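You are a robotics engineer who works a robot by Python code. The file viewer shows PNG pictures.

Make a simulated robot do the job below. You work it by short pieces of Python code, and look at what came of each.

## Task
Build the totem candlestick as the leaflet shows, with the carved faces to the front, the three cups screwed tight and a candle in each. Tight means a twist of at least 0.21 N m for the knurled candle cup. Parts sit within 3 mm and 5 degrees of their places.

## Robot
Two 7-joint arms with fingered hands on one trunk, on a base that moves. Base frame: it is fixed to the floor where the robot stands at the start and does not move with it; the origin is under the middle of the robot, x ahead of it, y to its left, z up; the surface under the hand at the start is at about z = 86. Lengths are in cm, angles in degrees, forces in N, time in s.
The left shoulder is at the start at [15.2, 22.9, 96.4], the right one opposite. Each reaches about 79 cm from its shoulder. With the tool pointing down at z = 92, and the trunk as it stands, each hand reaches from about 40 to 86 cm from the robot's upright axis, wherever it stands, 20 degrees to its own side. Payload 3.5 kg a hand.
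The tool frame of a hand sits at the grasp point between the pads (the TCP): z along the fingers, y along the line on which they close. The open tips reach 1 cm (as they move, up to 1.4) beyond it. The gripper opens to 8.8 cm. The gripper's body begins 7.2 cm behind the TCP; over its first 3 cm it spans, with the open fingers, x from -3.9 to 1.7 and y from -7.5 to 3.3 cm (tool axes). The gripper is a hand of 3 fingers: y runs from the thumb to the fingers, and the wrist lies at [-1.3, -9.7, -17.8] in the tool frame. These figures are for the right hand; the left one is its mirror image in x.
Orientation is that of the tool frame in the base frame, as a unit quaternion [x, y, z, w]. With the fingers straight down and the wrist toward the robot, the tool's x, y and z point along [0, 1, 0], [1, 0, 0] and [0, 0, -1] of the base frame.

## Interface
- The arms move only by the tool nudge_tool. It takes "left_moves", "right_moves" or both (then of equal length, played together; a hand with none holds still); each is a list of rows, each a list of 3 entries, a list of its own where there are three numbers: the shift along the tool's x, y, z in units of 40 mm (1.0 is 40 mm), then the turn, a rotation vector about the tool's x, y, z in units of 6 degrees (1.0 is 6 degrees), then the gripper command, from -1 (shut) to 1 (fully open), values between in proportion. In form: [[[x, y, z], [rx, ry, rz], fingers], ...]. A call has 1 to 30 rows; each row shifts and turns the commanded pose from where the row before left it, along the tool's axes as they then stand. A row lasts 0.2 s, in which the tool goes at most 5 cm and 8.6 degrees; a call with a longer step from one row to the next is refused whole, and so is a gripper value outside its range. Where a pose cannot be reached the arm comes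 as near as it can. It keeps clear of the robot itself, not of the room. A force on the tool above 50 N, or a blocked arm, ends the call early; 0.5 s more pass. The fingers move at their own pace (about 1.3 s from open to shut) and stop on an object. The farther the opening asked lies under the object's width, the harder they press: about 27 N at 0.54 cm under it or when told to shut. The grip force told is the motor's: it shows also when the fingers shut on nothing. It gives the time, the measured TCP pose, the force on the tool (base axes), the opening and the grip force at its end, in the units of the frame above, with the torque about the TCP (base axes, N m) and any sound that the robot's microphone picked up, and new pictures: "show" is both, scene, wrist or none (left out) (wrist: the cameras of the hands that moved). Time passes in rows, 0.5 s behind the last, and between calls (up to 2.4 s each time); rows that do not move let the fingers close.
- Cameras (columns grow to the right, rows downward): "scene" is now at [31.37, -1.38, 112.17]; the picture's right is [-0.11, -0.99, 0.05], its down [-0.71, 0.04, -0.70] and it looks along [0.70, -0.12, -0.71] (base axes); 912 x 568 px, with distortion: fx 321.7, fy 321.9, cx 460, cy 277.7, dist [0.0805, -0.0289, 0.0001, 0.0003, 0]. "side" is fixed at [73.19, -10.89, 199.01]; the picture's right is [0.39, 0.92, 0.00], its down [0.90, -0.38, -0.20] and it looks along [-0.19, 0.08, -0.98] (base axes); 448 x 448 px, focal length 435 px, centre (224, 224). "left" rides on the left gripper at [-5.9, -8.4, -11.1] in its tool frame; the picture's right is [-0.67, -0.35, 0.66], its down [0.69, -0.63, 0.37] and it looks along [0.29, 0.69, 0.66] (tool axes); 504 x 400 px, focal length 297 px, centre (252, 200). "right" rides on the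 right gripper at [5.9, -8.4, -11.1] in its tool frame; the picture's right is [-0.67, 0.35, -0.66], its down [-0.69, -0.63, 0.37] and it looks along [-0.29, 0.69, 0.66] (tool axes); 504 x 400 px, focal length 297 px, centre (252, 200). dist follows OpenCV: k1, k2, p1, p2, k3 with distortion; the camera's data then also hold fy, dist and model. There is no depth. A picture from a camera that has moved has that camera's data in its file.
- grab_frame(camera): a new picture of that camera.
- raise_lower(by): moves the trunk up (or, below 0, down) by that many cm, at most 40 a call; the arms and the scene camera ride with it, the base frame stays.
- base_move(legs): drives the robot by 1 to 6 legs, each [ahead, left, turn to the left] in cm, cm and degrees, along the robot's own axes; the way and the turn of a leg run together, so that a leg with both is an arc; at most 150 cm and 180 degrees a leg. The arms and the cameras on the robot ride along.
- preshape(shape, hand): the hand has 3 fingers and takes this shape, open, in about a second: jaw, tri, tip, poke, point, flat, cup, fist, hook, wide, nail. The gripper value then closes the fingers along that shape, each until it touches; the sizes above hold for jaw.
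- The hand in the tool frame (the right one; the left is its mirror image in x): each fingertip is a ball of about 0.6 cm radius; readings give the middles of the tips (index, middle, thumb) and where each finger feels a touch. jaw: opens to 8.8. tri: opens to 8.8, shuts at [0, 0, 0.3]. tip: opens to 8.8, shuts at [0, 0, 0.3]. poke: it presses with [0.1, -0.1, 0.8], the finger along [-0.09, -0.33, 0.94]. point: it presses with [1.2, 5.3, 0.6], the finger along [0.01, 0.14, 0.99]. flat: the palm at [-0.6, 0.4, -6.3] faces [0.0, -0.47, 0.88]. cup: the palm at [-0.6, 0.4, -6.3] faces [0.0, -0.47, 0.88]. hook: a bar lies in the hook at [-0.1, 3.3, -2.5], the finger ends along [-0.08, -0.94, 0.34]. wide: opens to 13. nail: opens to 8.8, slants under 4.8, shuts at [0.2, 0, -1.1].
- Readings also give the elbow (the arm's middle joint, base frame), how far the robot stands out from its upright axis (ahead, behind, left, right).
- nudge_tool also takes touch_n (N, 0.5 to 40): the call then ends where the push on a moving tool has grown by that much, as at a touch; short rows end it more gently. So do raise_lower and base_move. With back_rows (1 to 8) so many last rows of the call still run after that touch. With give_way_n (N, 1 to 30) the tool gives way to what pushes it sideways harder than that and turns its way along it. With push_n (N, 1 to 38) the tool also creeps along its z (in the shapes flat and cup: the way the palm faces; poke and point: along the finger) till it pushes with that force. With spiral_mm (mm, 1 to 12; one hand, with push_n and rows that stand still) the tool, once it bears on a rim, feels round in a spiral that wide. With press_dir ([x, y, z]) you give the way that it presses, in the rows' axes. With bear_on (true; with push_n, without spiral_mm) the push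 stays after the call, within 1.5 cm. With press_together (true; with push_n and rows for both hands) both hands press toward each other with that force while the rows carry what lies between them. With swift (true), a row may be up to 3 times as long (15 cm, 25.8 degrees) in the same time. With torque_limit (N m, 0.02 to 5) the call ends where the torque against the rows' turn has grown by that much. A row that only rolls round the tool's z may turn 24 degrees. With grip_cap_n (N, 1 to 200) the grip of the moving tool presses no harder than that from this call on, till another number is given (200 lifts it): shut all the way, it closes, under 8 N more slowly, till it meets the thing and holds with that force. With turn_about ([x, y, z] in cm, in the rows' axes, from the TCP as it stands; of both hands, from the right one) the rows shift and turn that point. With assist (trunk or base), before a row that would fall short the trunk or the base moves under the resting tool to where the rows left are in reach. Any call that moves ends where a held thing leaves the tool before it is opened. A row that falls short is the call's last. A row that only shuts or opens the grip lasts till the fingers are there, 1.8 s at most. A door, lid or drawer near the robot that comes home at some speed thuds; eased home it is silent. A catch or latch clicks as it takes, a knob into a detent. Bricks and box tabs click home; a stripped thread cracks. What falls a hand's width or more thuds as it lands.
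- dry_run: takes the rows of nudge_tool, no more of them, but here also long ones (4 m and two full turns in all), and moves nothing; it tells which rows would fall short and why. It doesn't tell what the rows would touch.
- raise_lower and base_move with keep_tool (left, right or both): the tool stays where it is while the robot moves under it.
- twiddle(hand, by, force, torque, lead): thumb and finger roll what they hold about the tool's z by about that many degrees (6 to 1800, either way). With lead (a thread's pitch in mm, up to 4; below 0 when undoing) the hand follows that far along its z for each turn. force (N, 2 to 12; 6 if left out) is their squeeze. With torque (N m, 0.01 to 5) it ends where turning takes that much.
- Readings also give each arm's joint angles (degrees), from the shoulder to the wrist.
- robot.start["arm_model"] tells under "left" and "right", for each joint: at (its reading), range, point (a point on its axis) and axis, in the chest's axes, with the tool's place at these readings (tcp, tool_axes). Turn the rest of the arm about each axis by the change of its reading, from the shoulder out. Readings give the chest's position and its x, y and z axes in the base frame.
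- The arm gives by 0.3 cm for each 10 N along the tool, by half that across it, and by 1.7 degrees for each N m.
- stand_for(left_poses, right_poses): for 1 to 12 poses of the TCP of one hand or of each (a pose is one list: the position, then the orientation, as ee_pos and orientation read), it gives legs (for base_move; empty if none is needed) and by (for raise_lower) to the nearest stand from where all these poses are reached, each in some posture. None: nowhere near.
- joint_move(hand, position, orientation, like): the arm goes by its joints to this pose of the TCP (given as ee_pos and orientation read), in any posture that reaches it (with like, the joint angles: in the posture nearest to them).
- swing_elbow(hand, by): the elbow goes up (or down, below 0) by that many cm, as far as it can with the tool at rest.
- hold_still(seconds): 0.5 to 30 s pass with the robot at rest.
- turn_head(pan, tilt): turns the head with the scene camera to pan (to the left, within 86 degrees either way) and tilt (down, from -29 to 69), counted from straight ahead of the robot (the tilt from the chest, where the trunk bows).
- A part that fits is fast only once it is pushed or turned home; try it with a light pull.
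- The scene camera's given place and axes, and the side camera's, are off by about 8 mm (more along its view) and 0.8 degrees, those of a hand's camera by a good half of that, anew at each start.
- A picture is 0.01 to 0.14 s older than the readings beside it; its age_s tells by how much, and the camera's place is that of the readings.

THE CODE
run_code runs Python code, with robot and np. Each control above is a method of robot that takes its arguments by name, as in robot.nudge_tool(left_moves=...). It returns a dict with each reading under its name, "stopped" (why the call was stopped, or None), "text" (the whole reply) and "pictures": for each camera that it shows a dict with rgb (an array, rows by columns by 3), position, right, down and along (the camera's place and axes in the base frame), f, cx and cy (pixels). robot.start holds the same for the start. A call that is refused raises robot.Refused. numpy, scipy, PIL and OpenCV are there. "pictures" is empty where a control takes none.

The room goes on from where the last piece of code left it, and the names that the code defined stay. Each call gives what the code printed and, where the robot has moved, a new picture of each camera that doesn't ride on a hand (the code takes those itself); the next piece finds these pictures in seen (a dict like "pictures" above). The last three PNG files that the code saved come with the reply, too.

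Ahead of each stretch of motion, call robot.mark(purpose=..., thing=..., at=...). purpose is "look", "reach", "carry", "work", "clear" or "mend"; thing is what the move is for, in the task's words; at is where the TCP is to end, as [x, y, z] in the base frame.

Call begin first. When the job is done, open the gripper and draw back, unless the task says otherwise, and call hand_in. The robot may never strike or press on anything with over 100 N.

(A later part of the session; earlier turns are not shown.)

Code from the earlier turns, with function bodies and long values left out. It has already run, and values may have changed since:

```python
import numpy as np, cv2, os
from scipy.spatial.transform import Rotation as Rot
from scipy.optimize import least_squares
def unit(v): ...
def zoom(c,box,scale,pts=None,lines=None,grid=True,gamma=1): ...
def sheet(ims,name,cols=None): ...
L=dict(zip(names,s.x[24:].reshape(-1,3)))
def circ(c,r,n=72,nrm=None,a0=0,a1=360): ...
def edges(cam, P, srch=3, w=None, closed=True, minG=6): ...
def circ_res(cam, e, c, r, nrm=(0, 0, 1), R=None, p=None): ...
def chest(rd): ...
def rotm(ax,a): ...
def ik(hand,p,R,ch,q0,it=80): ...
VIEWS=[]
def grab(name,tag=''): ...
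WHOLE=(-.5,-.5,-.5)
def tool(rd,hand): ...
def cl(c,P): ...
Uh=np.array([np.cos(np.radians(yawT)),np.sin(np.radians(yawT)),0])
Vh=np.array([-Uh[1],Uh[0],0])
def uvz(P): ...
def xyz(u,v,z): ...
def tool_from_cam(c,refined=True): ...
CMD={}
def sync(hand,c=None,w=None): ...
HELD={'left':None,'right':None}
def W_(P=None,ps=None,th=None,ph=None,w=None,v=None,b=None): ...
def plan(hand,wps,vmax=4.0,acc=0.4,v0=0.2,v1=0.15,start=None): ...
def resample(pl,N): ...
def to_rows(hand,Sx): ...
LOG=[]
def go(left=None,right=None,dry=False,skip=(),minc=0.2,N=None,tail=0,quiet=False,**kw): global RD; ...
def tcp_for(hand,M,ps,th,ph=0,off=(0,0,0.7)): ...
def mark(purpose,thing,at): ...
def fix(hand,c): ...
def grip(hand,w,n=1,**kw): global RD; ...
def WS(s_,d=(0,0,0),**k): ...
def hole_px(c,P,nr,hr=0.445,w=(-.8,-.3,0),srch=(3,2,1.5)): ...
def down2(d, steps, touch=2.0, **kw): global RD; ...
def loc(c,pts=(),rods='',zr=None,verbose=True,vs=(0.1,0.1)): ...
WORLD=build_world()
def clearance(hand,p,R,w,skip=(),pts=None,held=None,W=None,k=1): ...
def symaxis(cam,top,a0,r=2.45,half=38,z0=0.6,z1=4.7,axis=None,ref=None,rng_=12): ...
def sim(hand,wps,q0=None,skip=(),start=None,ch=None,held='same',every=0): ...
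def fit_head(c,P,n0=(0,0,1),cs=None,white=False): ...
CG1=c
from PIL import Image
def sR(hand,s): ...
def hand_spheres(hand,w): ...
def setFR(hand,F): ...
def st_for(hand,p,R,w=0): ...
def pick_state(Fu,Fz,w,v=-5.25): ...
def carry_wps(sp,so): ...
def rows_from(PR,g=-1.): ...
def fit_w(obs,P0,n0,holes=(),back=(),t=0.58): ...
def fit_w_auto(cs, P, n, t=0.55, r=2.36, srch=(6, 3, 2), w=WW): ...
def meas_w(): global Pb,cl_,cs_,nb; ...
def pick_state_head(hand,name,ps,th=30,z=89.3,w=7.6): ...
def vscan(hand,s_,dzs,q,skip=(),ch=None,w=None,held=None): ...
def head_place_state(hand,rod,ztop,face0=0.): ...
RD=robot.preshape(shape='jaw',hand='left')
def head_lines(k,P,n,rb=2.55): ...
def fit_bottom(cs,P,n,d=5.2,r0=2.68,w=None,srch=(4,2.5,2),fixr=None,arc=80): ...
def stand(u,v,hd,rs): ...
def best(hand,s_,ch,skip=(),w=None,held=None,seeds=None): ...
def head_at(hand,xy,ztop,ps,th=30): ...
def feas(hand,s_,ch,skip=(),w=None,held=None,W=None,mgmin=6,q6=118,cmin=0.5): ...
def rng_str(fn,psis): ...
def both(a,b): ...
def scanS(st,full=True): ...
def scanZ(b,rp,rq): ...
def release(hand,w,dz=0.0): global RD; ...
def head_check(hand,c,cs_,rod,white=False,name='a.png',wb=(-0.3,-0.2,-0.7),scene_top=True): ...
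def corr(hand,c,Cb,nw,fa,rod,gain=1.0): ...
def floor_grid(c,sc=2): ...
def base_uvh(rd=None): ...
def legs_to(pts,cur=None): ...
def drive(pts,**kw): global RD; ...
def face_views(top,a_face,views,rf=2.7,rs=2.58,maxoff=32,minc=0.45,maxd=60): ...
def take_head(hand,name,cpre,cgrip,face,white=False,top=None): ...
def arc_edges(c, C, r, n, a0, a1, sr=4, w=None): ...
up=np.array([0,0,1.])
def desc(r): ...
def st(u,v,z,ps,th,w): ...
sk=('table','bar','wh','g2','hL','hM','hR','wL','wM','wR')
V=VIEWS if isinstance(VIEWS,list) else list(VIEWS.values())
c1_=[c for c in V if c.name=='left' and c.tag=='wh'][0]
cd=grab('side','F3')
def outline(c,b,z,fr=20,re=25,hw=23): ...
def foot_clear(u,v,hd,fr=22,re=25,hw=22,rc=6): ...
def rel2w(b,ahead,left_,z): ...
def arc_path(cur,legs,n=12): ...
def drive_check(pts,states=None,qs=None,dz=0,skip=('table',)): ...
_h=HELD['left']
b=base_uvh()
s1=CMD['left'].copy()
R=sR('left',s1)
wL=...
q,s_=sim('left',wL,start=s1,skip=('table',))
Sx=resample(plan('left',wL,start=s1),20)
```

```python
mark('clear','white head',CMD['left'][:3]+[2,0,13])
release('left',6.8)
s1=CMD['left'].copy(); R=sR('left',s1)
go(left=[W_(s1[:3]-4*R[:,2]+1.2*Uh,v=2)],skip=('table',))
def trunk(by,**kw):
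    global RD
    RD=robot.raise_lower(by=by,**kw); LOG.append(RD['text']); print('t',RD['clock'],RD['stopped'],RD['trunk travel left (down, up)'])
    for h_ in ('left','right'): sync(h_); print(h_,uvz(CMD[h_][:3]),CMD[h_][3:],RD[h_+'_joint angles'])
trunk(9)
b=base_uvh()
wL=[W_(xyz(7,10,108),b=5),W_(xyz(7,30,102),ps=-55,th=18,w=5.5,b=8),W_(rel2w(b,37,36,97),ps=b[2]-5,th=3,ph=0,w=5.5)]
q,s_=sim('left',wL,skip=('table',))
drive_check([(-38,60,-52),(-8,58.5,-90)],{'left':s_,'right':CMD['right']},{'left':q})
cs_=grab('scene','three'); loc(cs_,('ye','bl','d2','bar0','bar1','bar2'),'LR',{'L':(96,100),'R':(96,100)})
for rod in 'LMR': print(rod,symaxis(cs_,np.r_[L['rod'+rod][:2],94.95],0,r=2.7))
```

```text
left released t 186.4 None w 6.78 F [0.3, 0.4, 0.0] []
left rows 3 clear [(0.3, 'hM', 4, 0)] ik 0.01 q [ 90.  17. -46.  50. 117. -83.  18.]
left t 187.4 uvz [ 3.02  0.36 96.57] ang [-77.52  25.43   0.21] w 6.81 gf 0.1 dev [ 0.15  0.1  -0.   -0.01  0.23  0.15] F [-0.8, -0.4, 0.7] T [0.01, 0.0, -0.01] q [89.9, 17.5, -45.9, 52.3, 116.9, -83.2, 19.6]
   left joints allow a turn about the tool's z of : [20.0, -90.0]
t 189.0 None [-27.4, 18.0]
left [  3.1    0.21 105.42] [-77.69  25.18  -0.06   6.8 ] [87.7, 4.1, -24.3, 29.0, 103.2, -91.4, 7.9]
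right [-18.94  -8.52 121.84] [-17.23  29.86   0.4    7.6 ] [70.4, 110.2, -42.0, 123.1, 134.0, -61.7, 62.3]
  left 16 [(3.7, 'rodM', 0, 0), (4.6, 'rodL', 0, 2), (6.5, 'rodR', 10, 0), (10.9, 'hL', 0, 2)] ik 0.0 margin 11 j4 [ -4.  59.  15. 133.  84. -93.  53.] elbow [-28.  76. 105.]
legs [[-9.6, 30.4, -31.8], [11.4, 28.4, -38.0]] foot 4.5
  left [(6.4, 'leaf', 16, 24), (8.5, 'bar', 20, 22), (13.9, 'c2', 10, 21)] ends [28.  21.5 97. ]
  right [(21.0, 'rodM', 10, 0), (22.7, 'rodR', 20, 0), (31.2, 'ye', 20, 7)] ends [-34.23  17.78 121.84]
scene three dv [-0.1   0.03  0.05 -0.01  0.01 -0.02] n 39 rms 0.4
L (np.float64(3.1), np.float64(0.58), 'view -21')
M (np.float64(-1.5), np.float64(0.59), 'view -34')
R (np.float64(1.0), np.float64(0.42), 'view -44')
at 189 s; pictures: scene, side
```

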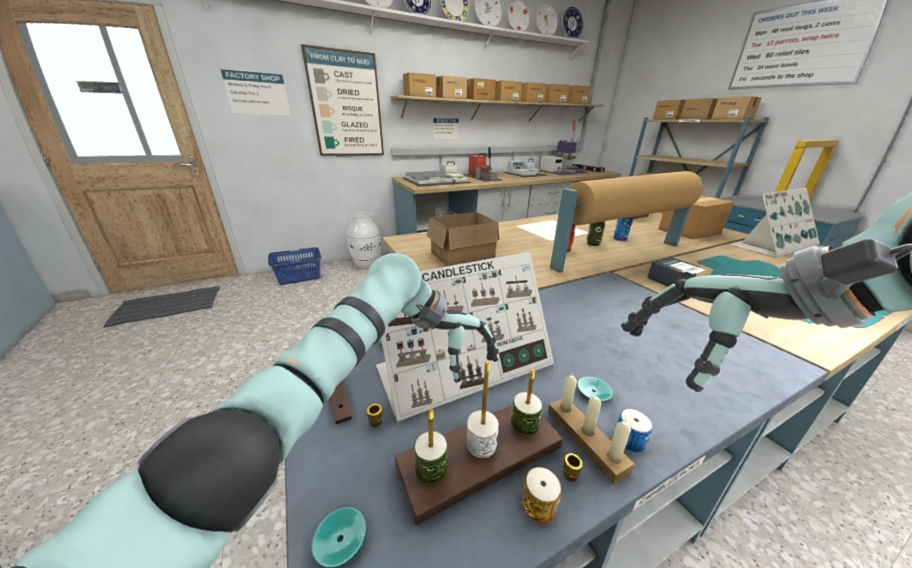

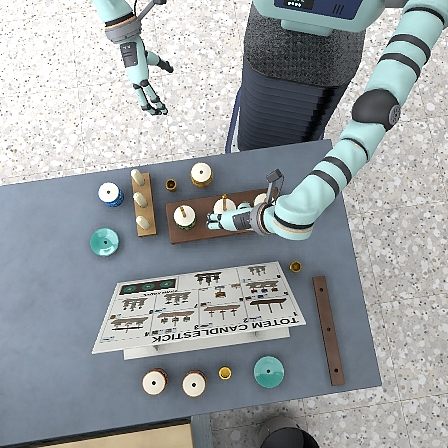

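```python
mark('reach','cross bar',xyz(28.6,21.6,87))
go(left=wL,skip=('table',))
drive([(-38,60,-52),(-8,59,-90)])
RD=robot.turn_head(pan=12,tilt=42); LOG.append(RD['text'])
cs_=grab('scene','S0'); cl_=grab('left','S0')
Image.fromarray(cl_.rgb).resize((1008,800),Image.LANCZOS).save('a.png')
```

```text
left rows 16 clear [(3.7, 'rodM', 0, 0), (6.0, 'rodL', 0, 3), (14.3, 'd1', 10, 10), (14.3, 'hL', 10, 8)] ik 0.02 q [ -4.  59.  15. 133.  84. -93.  53.]
left t 192.8 uvz [-1.05 51.45 97.01] ang [-25.     3.12  -0.17] w 5.72 gf 0.0 dev [-0.07  0.32  0.01  0.23  0.12 -0.17] F [0.0, -0.5, 0.3] T [-0.01, 0.01, -0.01] q [-5.2, 58.9, 16.1, 133.4, 84.6, -93.6, 53.2]
   left joints allow a turn about the tool's z of : [120.0, -70.0]
t 196.9 stop None base [ -8.38  59.42 -88.33] stands out [46.9, 26.2, 57.8, 59.6]
left [28.49 23.41 97.12] [-93.32   3.09  -0.24   5.5 ] [-5.3, 58.9, 16.2, 133.4, 84.6, -93.6, 53.1]
right [-33.84  18.07 122.02] [-85.6   29.67  -0.14   7.6 ] [70.4, 110.2, -42.0, 123.1, 133.6, -61.6, 62.3]
at 198 s; pictures: scene, side, a.png
```

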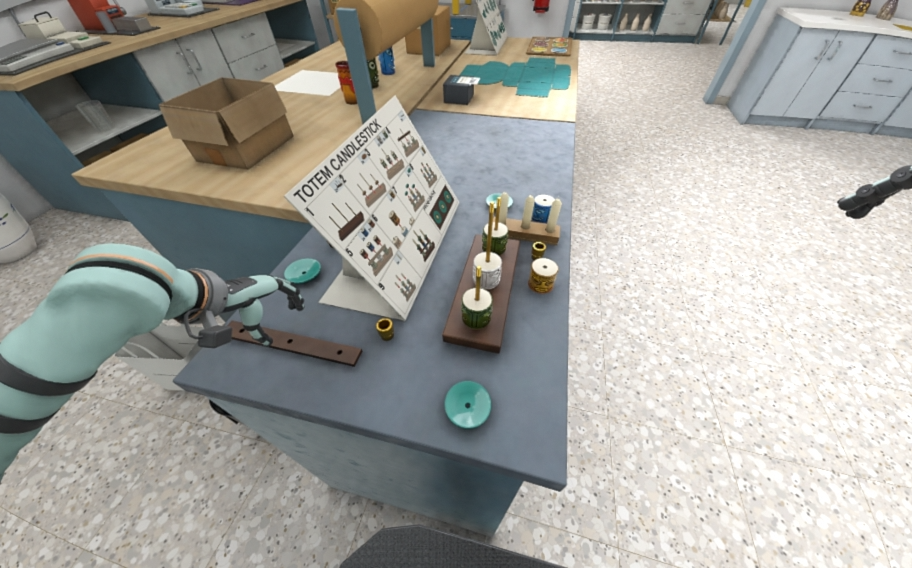

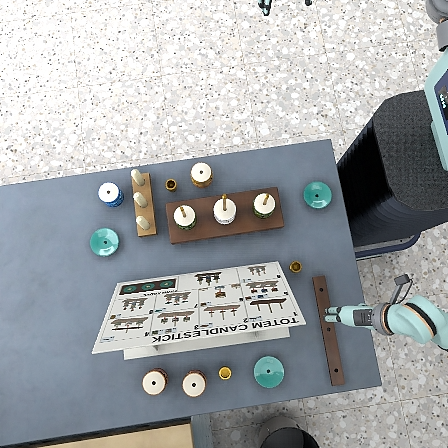

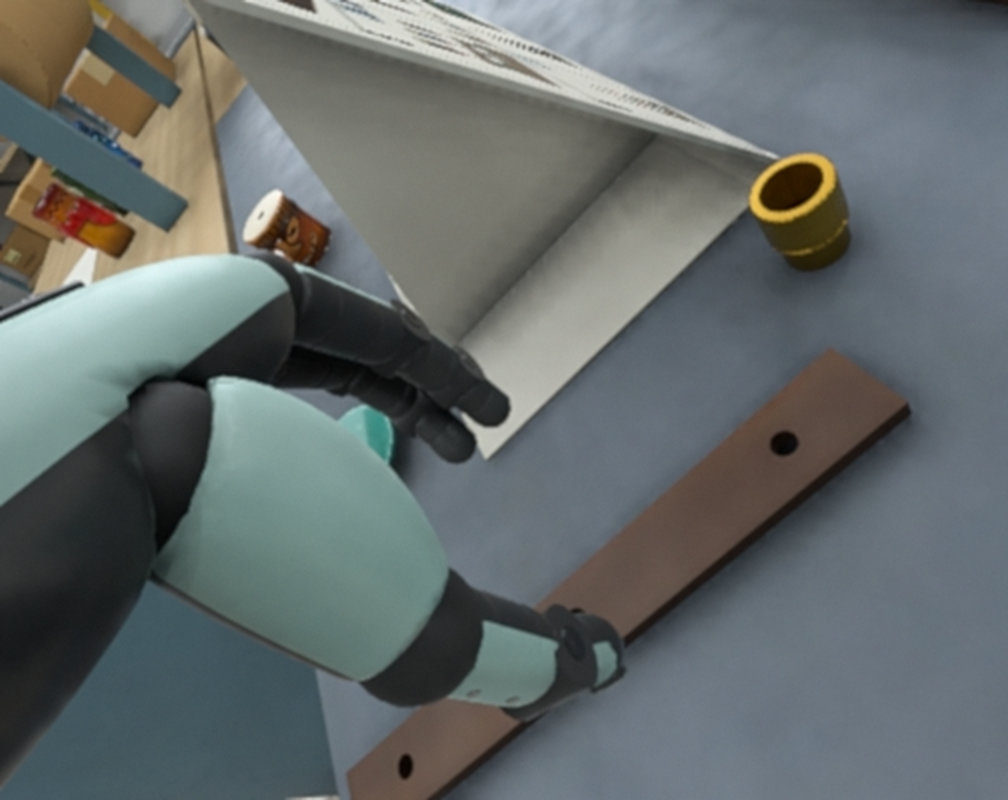

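```python
loc(cs_,('ye','bl','d1','d2','bar0','bar1'),'',None); loc(cl_,('bar0','bar2'),'')
for k in ('bar0','bar1','bar2'):
    o=[]
    for c in (cs_,cl_):
        try: h=hole_px(c,L[k],[0,0,1],hr=0.47,w=WHOLE); o.append((uvz(c.onz(h[0],87.11)).round(2).tolist(),round(h[1],2),round(h[2],2),h[3]))
        except Exception as e: o.append('x')
    print(k,uvz(L[k]),o)
for rod in 'LMR':
    top=np.r_[L['rod'+rod][:2],94.95]; t=cs_.onz(cs_.proj(fit_head(cs_,top,white=rod=='M')[0]),94.95); print(rod,uvz(t),symaxis(cs_,t,-90,r=2.58))
print('counter foot',[uvz(cs_.onz(p_,0)).round() for p_ in ((492,535),(330,487))])
u=cs_.proj(L['rodM']); u2=cs_.proj(L['bar1'])
sheet([zoom(cs_,(u[0]-40,u[1]-90,u[0]+40,u[1]+60),6,gamma=0.6),zoom(cs_,(u2[0]-70,u2[1]-50,u2[0]+90,u2[1]+50),5,gamma=0.6),zoom(cl_,(110,85,180,145),9,gamma=0.6)],'b.png')
print(LOG[-2][:200])
```

```text
scene S0 dv [-0.1   0.06  0.02  0.06  0.08 -0.03] n 45 rms 0.33
left S0 dv [ 0.11 -0.08 -0.01 -0.02 -0.01  0.06] n 2 rms 0.5
bar0 [22.8  21.63 87.11] [([22.79, 21.63, 87.11], np.float64(0.41), np.float64(0.12), 40), ([22.8, 21.63, 87.11], np.float64(0.45), np.float64(0.11), 40)]
bar1 [32.8  21.56 87.11] [([32.79, 21.56, 87.11], np.float64(0.42), np.float64(0.01), 40), ([32.86, 21.67, 87.11], np.float64(0.58), np.float64(0.09), 22)]
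bar2 [42.79 21.49 87.11] [([42.73, 21.51, 87.11], np.float64(0.39), np.float64(0.12), 40), ([42.8, 21.49, 87.11], np.float64(0.42), np.float64(0.12), 40)]
L [ 0.03  9.99 94.95] (np.float64(-87.0), np.float64(0.79), 'view -80')
M [-0.03  0.13 94.95] (np.float64(-82.4), np.float64(0.23), 'view -83')
R [  0.08 -10.09  94.95] (np.float64(-88.0), np.float64(0.67), 'view -84')
counter foot [array([-13.,  31.,   0.]), array([47., 32.,  0.])]
clock: 196.9
left_ee_pos: [84.44, 14.15, 97.12]
left_orientation: [0.988, -0.152, -0.027, -0.002]
left_wrist_force: [-0.2, 0.5, 0.1]
left_wrist_torque: [0.0, 0.03, -0.03]
left_gripper_width: 5.72
left
at 198 s; pictures: none, as the robot has not moved
```

```python
fix('left',cl_)
Bc=L['bar1'].copy(); Bd=unit(L['bar2']-L['bar0']); ang=np.degrees(np.arctan2(Bd@Vh,Bd@Uh)); print(ang)
G=Bc-4.2*Bd; sb=np.r_[tcp_for('left',np.r_[G[:2],86.12+0.7],-90+ang,0,0,(0.1,-0.05,0.27)),-90+ang,0,0,5.2]
mark('reach','cross bar',sb[:3])
go(left=[WS(sb,(0,0,3.5),w=5.2,b=2),WS(sb,(0,0,0.55),v=1.2)],skip=('table','bar'))
cl_=grab('left','bar pre'); cs_=grab('scene','bar pre')
p,R=tool(RD,'left'); T=p+np.array(RD['left_fingertips'])@R.T; print([uvz(t) for t in T])
h=hole_px(cl_,L['bar0'],[0,0,1],hr=0.45,w=WHOLE); print(uvz(cl_.onz(h[0],87.11)))
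def bar_lines(c,C,d,n,t=1.0,w=3.2,l=26.6):
    e=np.cross(n,d); o=[]
    for dz in (0,-t):
        Q=[C+d*a*l/2+e*b*w/2+n*dz for a,b in((1,1),(1,-1),(-1,-1),(-1,1),(1,1))]
        for p_,q_ in zip(Q[:-1],Q[1:]):
            X=p_+np.linspace(0,1,30)[:,None]*(q_-p_); X=X[((X-c.p)@c.R[:,2])>0.4*np.linalg.norm(X-c.p,axis=1)]
            if len(X)>1: o.append(c.proj(X))
    for a in (-10,0,10):
        if (C+a*d-c.p)@c.R[:,2]>4: o.append(cl(c,circ(C+a*d,0.45,nrm=n)))
    return o
sheet([zoom(cl_,(0,0,504,400),2.2,lines=bar_lines(cl_,Bc,Bd,up),gamma=0.7)],'c.png')
```

```text
left fix [ 0.07  0.   -0.05  0.05  0.1   0.21]
-0.3809533093177081
left rows 5 clear [(5.7, 'foot', 22, 5), (8.6, 'leaf', 16, 0)] ik 0.02 q [ -4.  47.   3. 125.  62. -86.  46.]
left t 200.2 uvz [28.38 21.43 87.43] ang [-90.53  -0.13  -0.1 ] w 5.26 gf 0.0 dev [-0.14 -0.08 -0.21 -0.15 -0.13 -0.1 ] F [0.1, 0.2, 0.9] T [0.02, -0.01, -0.03] q [-4.4, 46.8, 3.1, 125.3, 61.3, -85.6, 45.6]
   left joints allow a turn about the tool's z of : [280.0, -120.0]
[array([27.84, 18.4 , 87.17]), array([29.22, 18.22, 87.12]), array([28.41, 24.66, 87.18])]
[22.72 21.63 87.11]
at 200 s; pictures: scene, side, c.png
```

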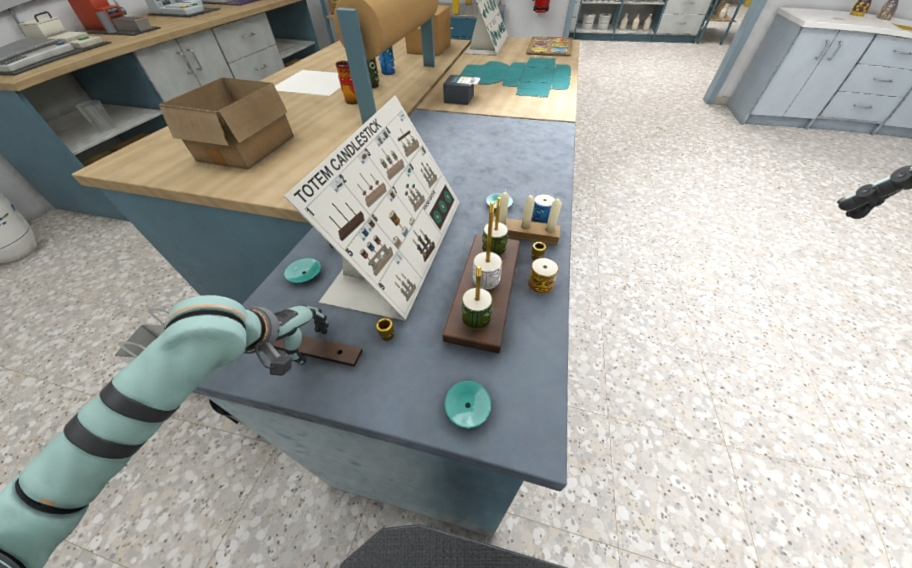

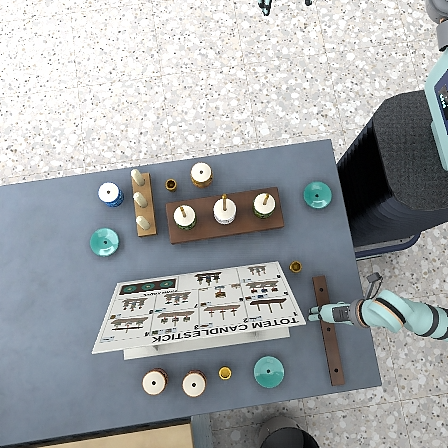

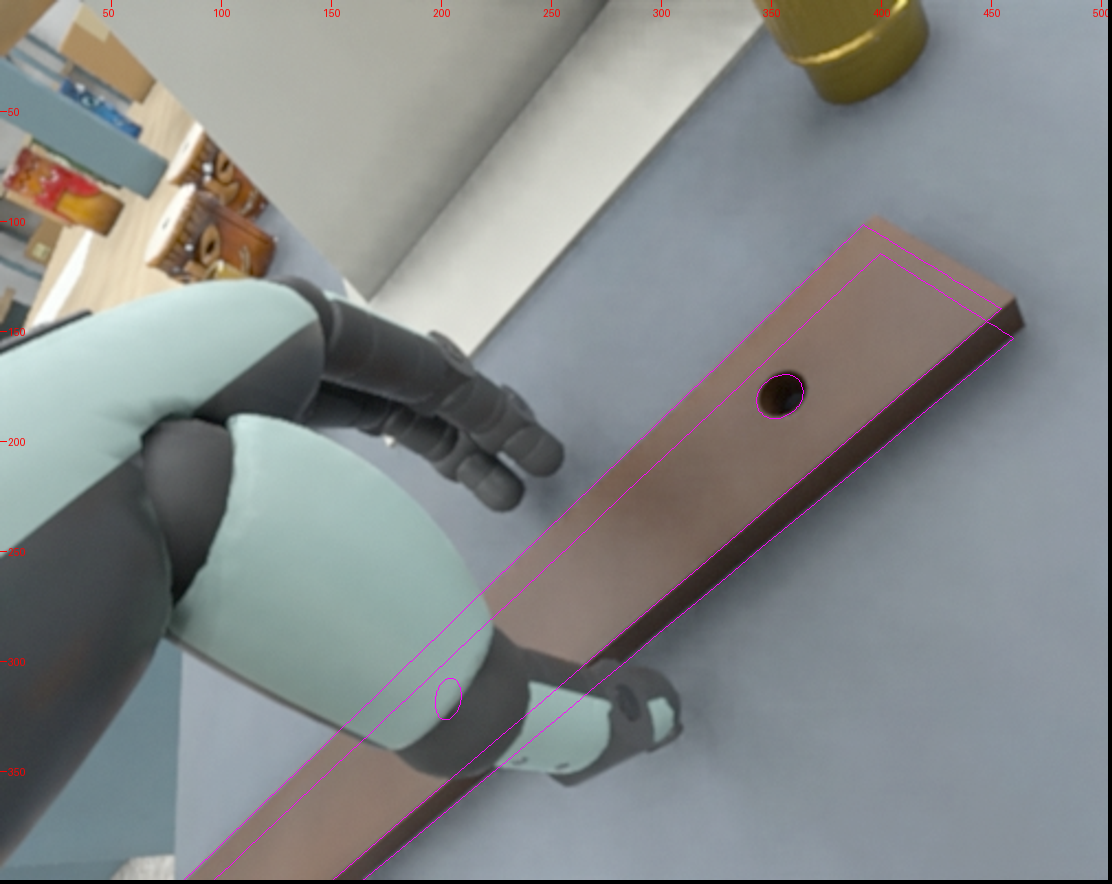

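```python
c_red=cl_
d=0.2*Uh+0.12*Vh
down2({'left':(d[0],d[1],-0.6)},[0.15,0.15,0.15,0.15],touch=1.5)
grip('left',0,grip_cap_n=15)
cl_=grab('left','bar gripped'); cs_=grab('scene','bar gripped')
p,R=tool(RD,'left'); T=p+np.array(RD['left_fingertips'])@R.T; print([uvz(t) for t in T])
sheet([zoom(cl_,(100,60,504,400),2.5,lines=bar_lines(cl_,Bc,Bd,up,l=27.4),gamma=0.7)],'a.png')
```

```text
t 201.8 stop: stopped in row 4 (left hand): the force on the tool changed by as much as was asked; the commanded pose now lies on the row's line, as far along as the tool got
left z 86.97 dev [-0.19 -0.11  0.   -0.15 -0.13 -0.1 ] F [0.2, 0.2, 0.9] T [0.04, 0.0, 0.01] w 5.26 gf 0.0
   left_touch : [None, [0.64, 3.2, 0.95], [-0.29, -3.57, 0.95]]
left t 202.5 stop: None pos [84.01, 12.28, 86.99] w 3.91 gf 0.0 F [-0.3, -0.3, 0.8] tips [[-0.49, 2.56, 0.33], [0.96, 2.45, 0.32], [-0.03, -2.62, 0.29]]
   left_mean force : [-0.46, 0.02, 0.83]
   left_touch : [[-0.9, 2.63, 0.99], None, None]
   right_mean force : [-0.19, -0.18, 0.48]
[array([28.02, 18.93, 86.66]), array([29.47, 19.03, 86.68]), array([28.53, 24.11, 86.7 ])]
at 203 s; pictures: scene, side, a.png
```

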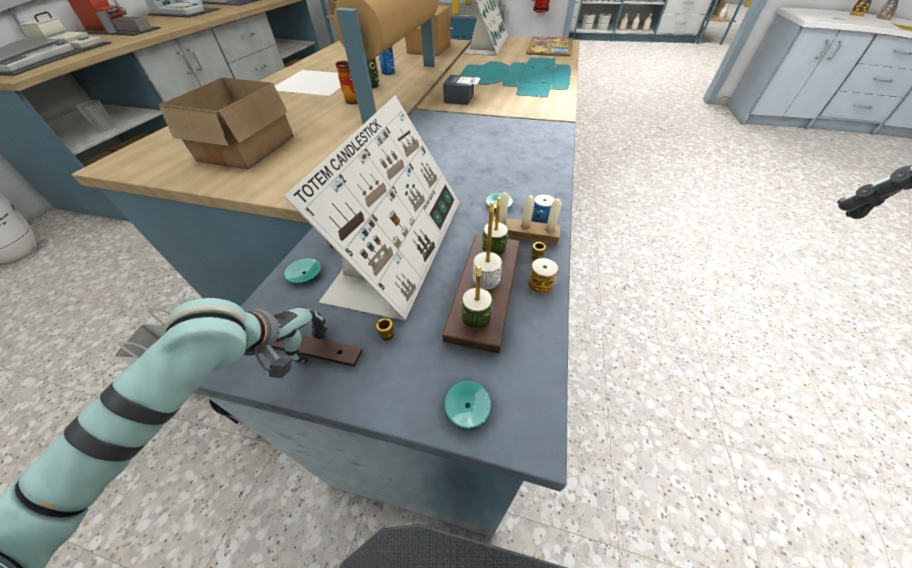

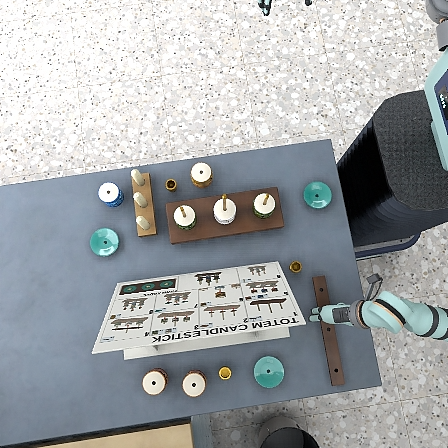

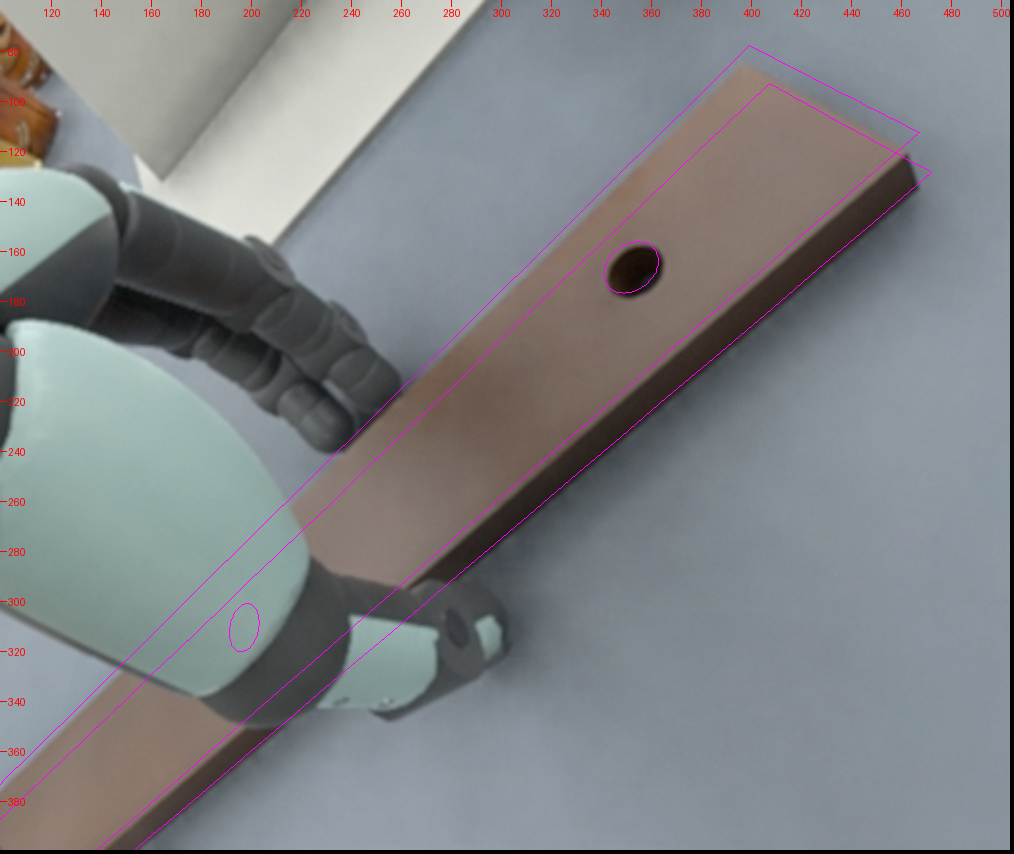

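```python
grip('left',0,n=2,grip_cap_n=15)
cl_=grab('left','bar gripped'); cs_=grab('scene','bar gripped')
p,R=tool(RD,'left'); T=p+np.array(RD['left_fingertips'])@R.T; print([uvz(t) for t in T])
sheet([zoom(cl_,(100,60,504,400),2.5,lines=bar_lines(cl_,Bc,Bd,up,l=27.0),gamma=0.7)],'b.png')
```

```text
left t 203.4 stop: None pos [84.02, 12.27, 87.0] w 2.62 gf 14.6 F [0.4, -1.6, 2.5] tips [[-0.52, 1.86, 0.39], [0.96, 1.9, 0.31], [-0.03, -2.1, 0.17]]
   left_mean force : [-0.13, -0.8, 2.16]
   left_touch : [[-0.61, 1.51, 0.47], [0.87, 1.49, 0.32], [0.08, -1.66, 0.2]]
   right_mean force : [0.12, -0.02, -0.23]
[array([28.01, 19.63, 86.62]), array([29.49, 19.57, 86.7 ]), array([28.53, 23.58, 86.82])]
at 203 s; pictures: scene, side, b.png
```

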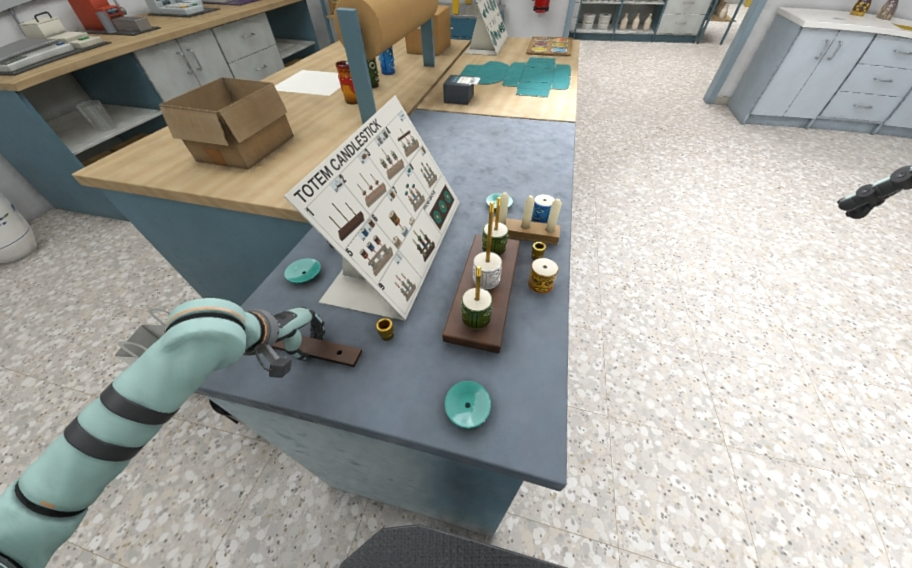

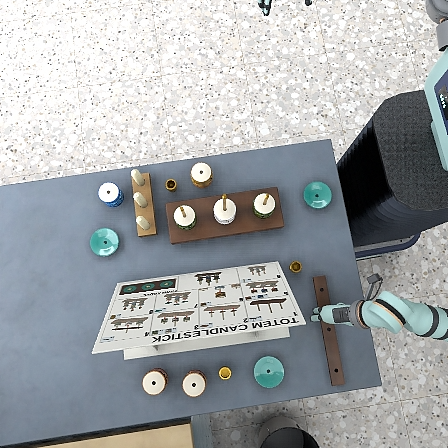

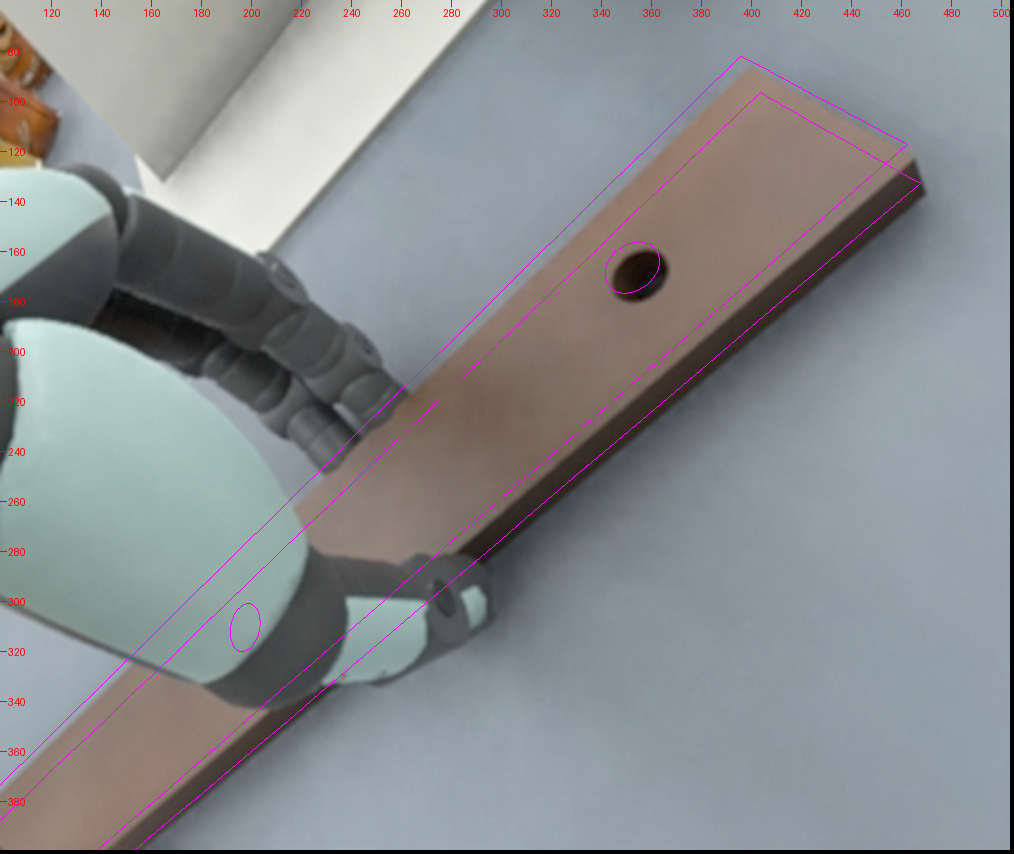

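```python
def occl(hand,c,X,pad=0.25):
    p,R=tool(RD,hand); A,_=hand_spheres(hand,max(RD[hand+'_gripper_width'],0.5)); S_=p+A[:,:3]@R.T; keep=np.linalg.norm(S_-c.p,axis=1)>A[:,3]+0.5; S_=S_[keep]; r=A[keep,3]
    D=X-c.p; Ln=np.linalg.norm(D,axis=1); D=D/Ln[:,None]; t=(S_-c.p)@D.T; dist=np.sqrt(np.maximum(np.sum((S_-c.p)**2,1)[:,None]-t**2,0))
    return ((dist<r[:,None]+pad)&(t<Ln[None]+1.0)&(t>0)).any(0)
def line_edges(c,A,B,sr,n=40,hand=None):
    X=A+np.linspace(0.03,0.97,n)[:,None]*(B-A); ok=((X-c.p)@c.R[:,2])>0.45*np.linalg.norm(X-c.p,axis=1)
    if hand: ok&=~occl(hand,c,X)
    if ok.sum()<4: return np.zeros((0,2))
    return edges(c,X[ok],sr,None,closed=False,minG=3)
def line_res(c,e,A,B):
    nn=unit(np.cross(A-c.p,B-c.p)); d=c.norm(e)@c.R.T; return d@nn*c.K[0,0]
BW,BT,BL=3.2,1.0,13.47
def fit_bar(cs,C,d,n,hand='left',srch=(6,3,2),holes=(-10,0,10)):
    C=np.array(C,float); Rb=np.array([unit(d),unit(np.cross(n,d)),unit(np.cross(d,np.cross(n,d)))]).T
    for sr in srch:
        EE=[];HH=[]
        for c in cs:
            cp=Rb.T@(c.p-C); sy=np.sign(cp[1]); segs=[((-BL,-sy*BW/2,0),(BL,-sy*BW/2,0),70),((-BL,sy*BW/2,0),(BL,sy*BW/2,0),70)]
            if abs(cp[1])>BW/2+0.25*cp[2]: segs.append(((-BL,sy*BW/2,-BT),(BL,sy*BW/2,-BT),70))
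            for sx in (1,-1): segs.append(((sx*BL,-BW/2,0),(sx*BL,BW/2,0),10))
            s_=sr if c.name!='scene' else min(sr,2.5)
            for a,b,m in segs:
                e=line_edges(c,C+Rb@np.array(a),C+Rb@np.array(b),s_,m,hand)
                if len(e): EE.append((c,e,np.array(a),np.array(b)))
            for hx in holes:
                H_=C+Rb[:,0]*hx
                if (H_-c.p)@c.R[:,2]>0.5*np.linalg.norm(H_-c.p) and not (hand and occl(hand,c,H_[None],0.6)[0]):
                    e=edges(c,circ(H_,0.45,24,Rb[:,2]),min(s_,3),WHOLE,minG=2)
                    if len(e)>12: HH.append((c,e,hx))
        def f(x):
            R_=Rot.from_rotvec(x[3:6]).as_matrix()@Rb; C_=x[:3]
            return np.concatenate([line_res(c,e,C_+R_@a,C_+R_@b) for c,e,a,b in EE]+[circ_res(c,e,C_+R_[:,0]*hx,0.45 if c.name!='scene' else 0.42,R_[:,2]) for c,e,hx in HH])
        s=least_squares(f,np.r_[C,0,0,0],loss='cauchy',f_scale=0.3); C=s.x[:3]; Rb=Rot.from_rotvec(s.x[3:6]).as_matrix()@Rb
    return C,Rb[:,0],Rb[:,2],round(float(np.median(np.abs(s.fun))),2),int((np.abs(s.fun)<0.5).sum()),len(HH)
def bar_desc(C,d,n): return 'C %s az %.2f pitch %.2f roll %.2f'%(uvz(C),np.degrees(np.arctan2(d@Vh,d@Uh)),np.degrees(np.arcsin(d[2])),np.degrees(np.arcsin(np.cross(n,d)[2])))
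C_,d_,n_,e,m,nh=fit_bar([cl_],Bc,Bd,up); print(bar_desc(C_,d_,n_),e,m,nh)
p,R=tool_from_cam(cl_); BAR=dict(c=R.T@(C_-p),d=R.T@d_,n=R.T@n_); BAR0=dict(BAR); print(BAR)
def bar_held(): 
    e=np.cross(BAR['n'],BAR['d']); return np.array([[*(BAR['c']+BAR['d']*a+e*b-BAR['n']*0.5),0.55] for a in np.linspace(-13,13,19) for b in(-1.1,1.1)])
HELD['left']=bar_held(); WORLD.pop('bar')
mark('carry','cross bar',xyz(0,4.2,96))
s0=CMD['left'].copy()
go(left=[W_(s0[:3]+[0,0,1.0],v=0.5,b=0.4),W_(s0[:3]+[0,0,3.5],v=1.2)],skip=('table',))
cl_=grab('left','bar lifted'); cs_=grab('scene','bar lifted'); p,R=tool_from_cam(cl_)
sheet([zoom(cl_,(0,0,504,400),2.0,lines=bar_lines(cl_,p+R@BAR['c'],R@BAR['d'],R@BAR['n'],l=26.94),gamma=0.7)],'c.png')
C_,d_,n_,e,m,nh=fit_bar([cl_],p+R@BAR['c'],R@BAR['d'],R@BAR['n']); print(bar_desc(C_,d_,n_),e,m,nh)
```

```text
C [32.79 21.51 86.77] az -0.79 pitch -0.22 roll -1.11 0.1 122 1
{'c': array([4.28, 0.01, 0.17]), 'd': array([1.  , 0.01, 0.01]), 'n': array([ 0.01, -0.02, -1.  ])}
left rows 5 clear [(4.2, 'c2', 55, 0)] ik 0.02 q [ -3.  50.   5. 127.  67. -90.  50.]
left t 204.8 uvz [28.6  21.52 90.46] ang [-90.53  -0.13  -0.1 ] w 2.54 gf 15.1 dev [-0.13 -0.11 -0.01 -0.15 -0.13 -0.1 ] F [-1.1, 1.3, -0.7] T [-0.01, 0.02, 0.0] q [-3.4, 50.8, 5.6, 128.3, 67.1, -89.8, 50.0]
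   left_touch : [[-0.43, 1.44, 0.25], [0.99, 1.37, 0.46], [-0.04, -1.8, 0.25]]
   left joints allow a turn about the tool's z of : [280.0, -110.0]
Traceback (most recent call last):
  File "code138", line 46, in <module>
    C_,d_,n_,e,m,nh=fit_bar([cl_],p+R@BAR['c'],R@BAR['d'],R@BAR['n']); print(bar_desc(C_,d_,n_),e,m,nh)
                    ~~~~~~~^^^^^^^^^^^^^^^^^^^^^^^^^^^^^^^^^^^^^^^^^^
  File "code138", line 33, in fit_bar
    s=least_squares(f,np.r_[C,0,0,0],loss='cauchy',f_scale=0.3); C=s.x[:3]; Rb=Rot.from_rotvec(s.x[3:6]).as_matrix()@Rb
  File "code138", line 32, in f
    return np.concatenate([line_res(c,e,C_+R_@a,C_+R_@b) for c,e,a,b in EE]+[circ_res(c,e,C_+R_[:,0]*hx,0.45 if c.name!='scene' else 0.42,R_[:,2]) for c,e,hx in HH])
           ~~~~~~~~~~~~~~^^^^^^^^^^^^^^^^^^^^^^^^^^^^^^^^^^^^^^^^^^^^^^^^^^^^^^^^^^^^^^^^^^^^^^^^^^^^^^^^^^^^^^^^^^^^^^^^^^^^^^^^^^^^^^^^^^^^^^^^^^^^^^^^^^^^^^^^^^^^
ValueError: need at least one array to concatenate
at 205 s; pictures: scene, side, c.png
```

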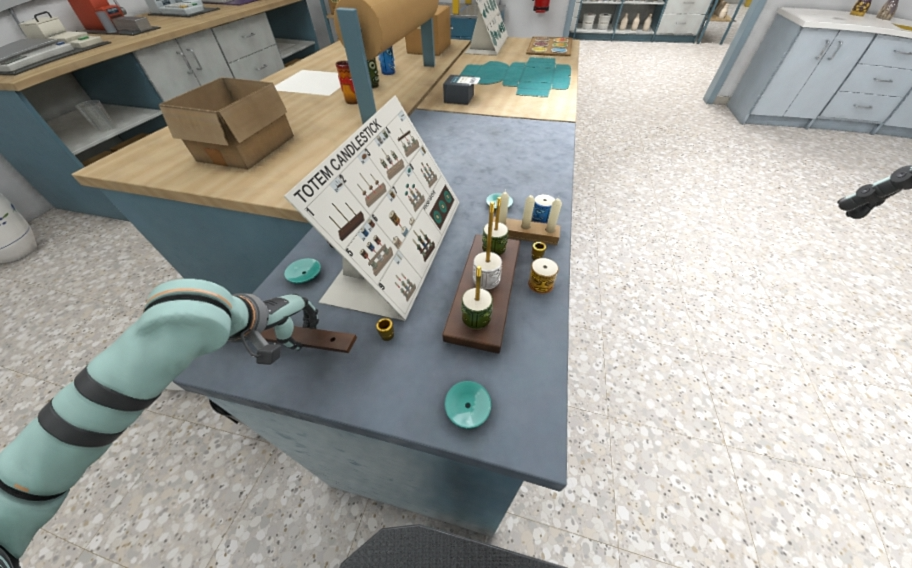

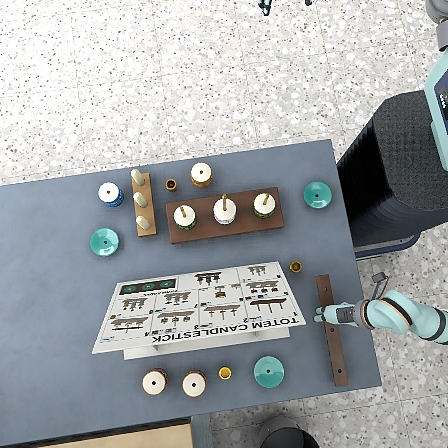

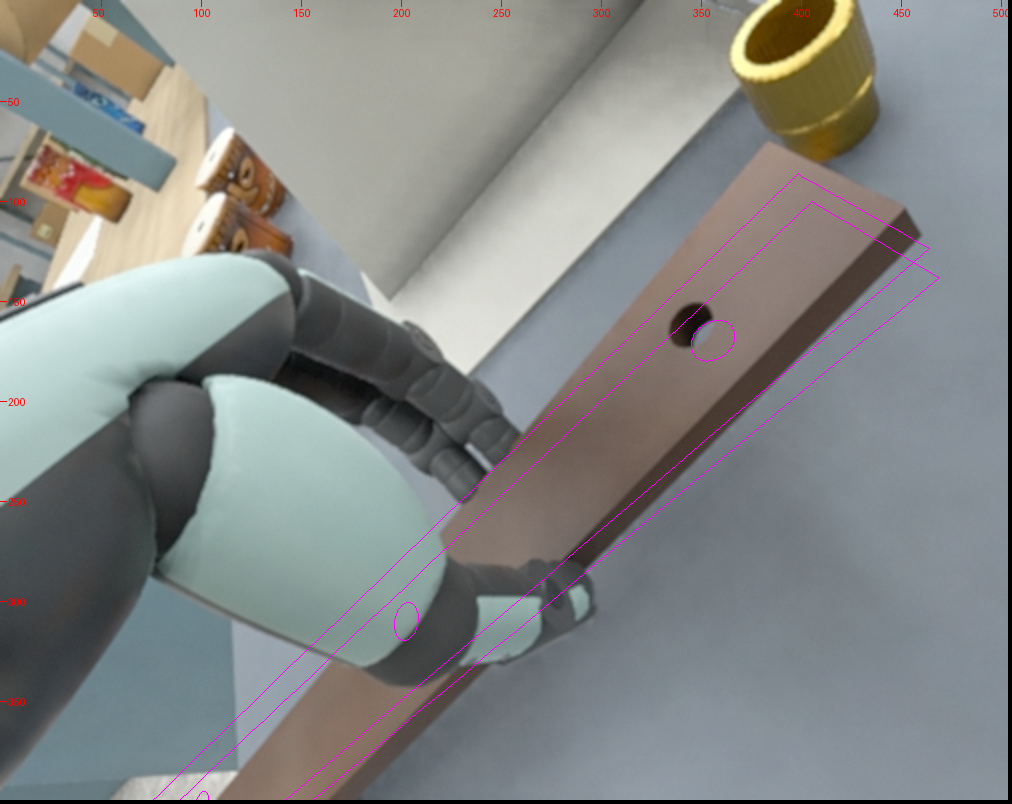

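```python
V=VIEWS if isinstance(VIEWS,list) else list(VIEWS.values())
cg=[c for c in V if c.name=='left' and c.tag=='bar gripped'][-1]; cpre=c_red
for BW,BT,BL in ((3.2,1.0,13.47),(3.1,1.0,13.4),(3.1,0.95,13.4),(3.0,1.0,13.3),(3.0,0.9,13.3)):
    print(BW,BT,BL,[ (bar_desc(*r[:3]),r[3],r[4]) for r in (fit_bar([cpre],Bc,Bd,up,hand=None,holes=(-10,)),)])
BW,BT,BL=3.1,1.0,13.4
p,R=tool_from_cam(cl_); best_=None
for pit in (3,6,9):
    for yw in (-3,0,3):
        Q=rotm(R[:,1],np.radians(-pit))@rotm(up,np.radians(yw)); G_=p+R@np.array([0.1,0,0.35])
        if (Q@R@BAR['d'])[2]>0: Q=rotm(R[:,1],np.radians(pit))@rotm(up,np.radians(yw))
        try: r=fit_bar([cl_],G_+Q@(p+R@BAR['c']+[0,0,0.3]-G_),Q@R@BAR['d'],Q@R@BAR['n'],srch=(8,5,3,2))
        except Exception as e: continue
        if best_ is None or r[4]>best_[4]: best_=r
print(bar_desc(*best_[:3]),best_[3:])
r=fit_bar([cl_,cs_],*best_[:3]); print(bar_desc(*r[:3]),r[3:])
C_,d_,n_=r[:3]; cd=grab('side','bar'); u2=cs_.proj(C_); u3=cd.proj(C_)
sheet([zoom(cl_,(80,40,504,400),1.9,lines=bar_lines(cl_,C_,d_,n_,w=BW,l=2*BL),gamma=0.7),zoom(cs_,(u2[0]-60,u2[1]-40,u2[0]+90,u2[1]+40),5,lines=bar_lines(cs_,C_,d_,n_,w=BW,l=2*BL),gamma=0.6),zoom(cd,(u3[0]-30,u3[1]-65,u3[0]+30,u3[1]+65),5,lines=bar_lines(cd,C_,d_,n_,w=BW,l=2*BL))],'a.png')
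```

```text
3.2 1.0 13.47 [('C [32.69 21.46 86.94] az -0.53 pitch -0.24 roll -1.05', 0.13, 145)]
3.1 1.0 13.4 [('C [32.7  21.64 87.19] az -0.53 pitch -0.24 roll -1.67', 0.12, 147)]
3.1 0.95 13.4 [('C [32.71 21.73 87.33] az -0.46 pitch -0.14 roll -0.65', 0.11, 157)]
3.0 1.0 13.3 [('C [32.71 21.82 87.45] az -0.46 pitch -0.14 roll -2.44', 0.12, 140)]
3.0 0.9 13.3 [('C [32.72 21.98 87.69] az -0.40 pitch -0.04 roll -0.41', 0.11, 147)]
C [32.72 21.85 90.18] az 0.58 pitch -6.59 roll -1.84 (0.12, 119, 1)
C [32.72 21.84 90.16] az 0.62 pitch -6.54 roll -2.04 (0.25, 120, 2)
at 205 s; pictures: none, as the robot has not moved
```

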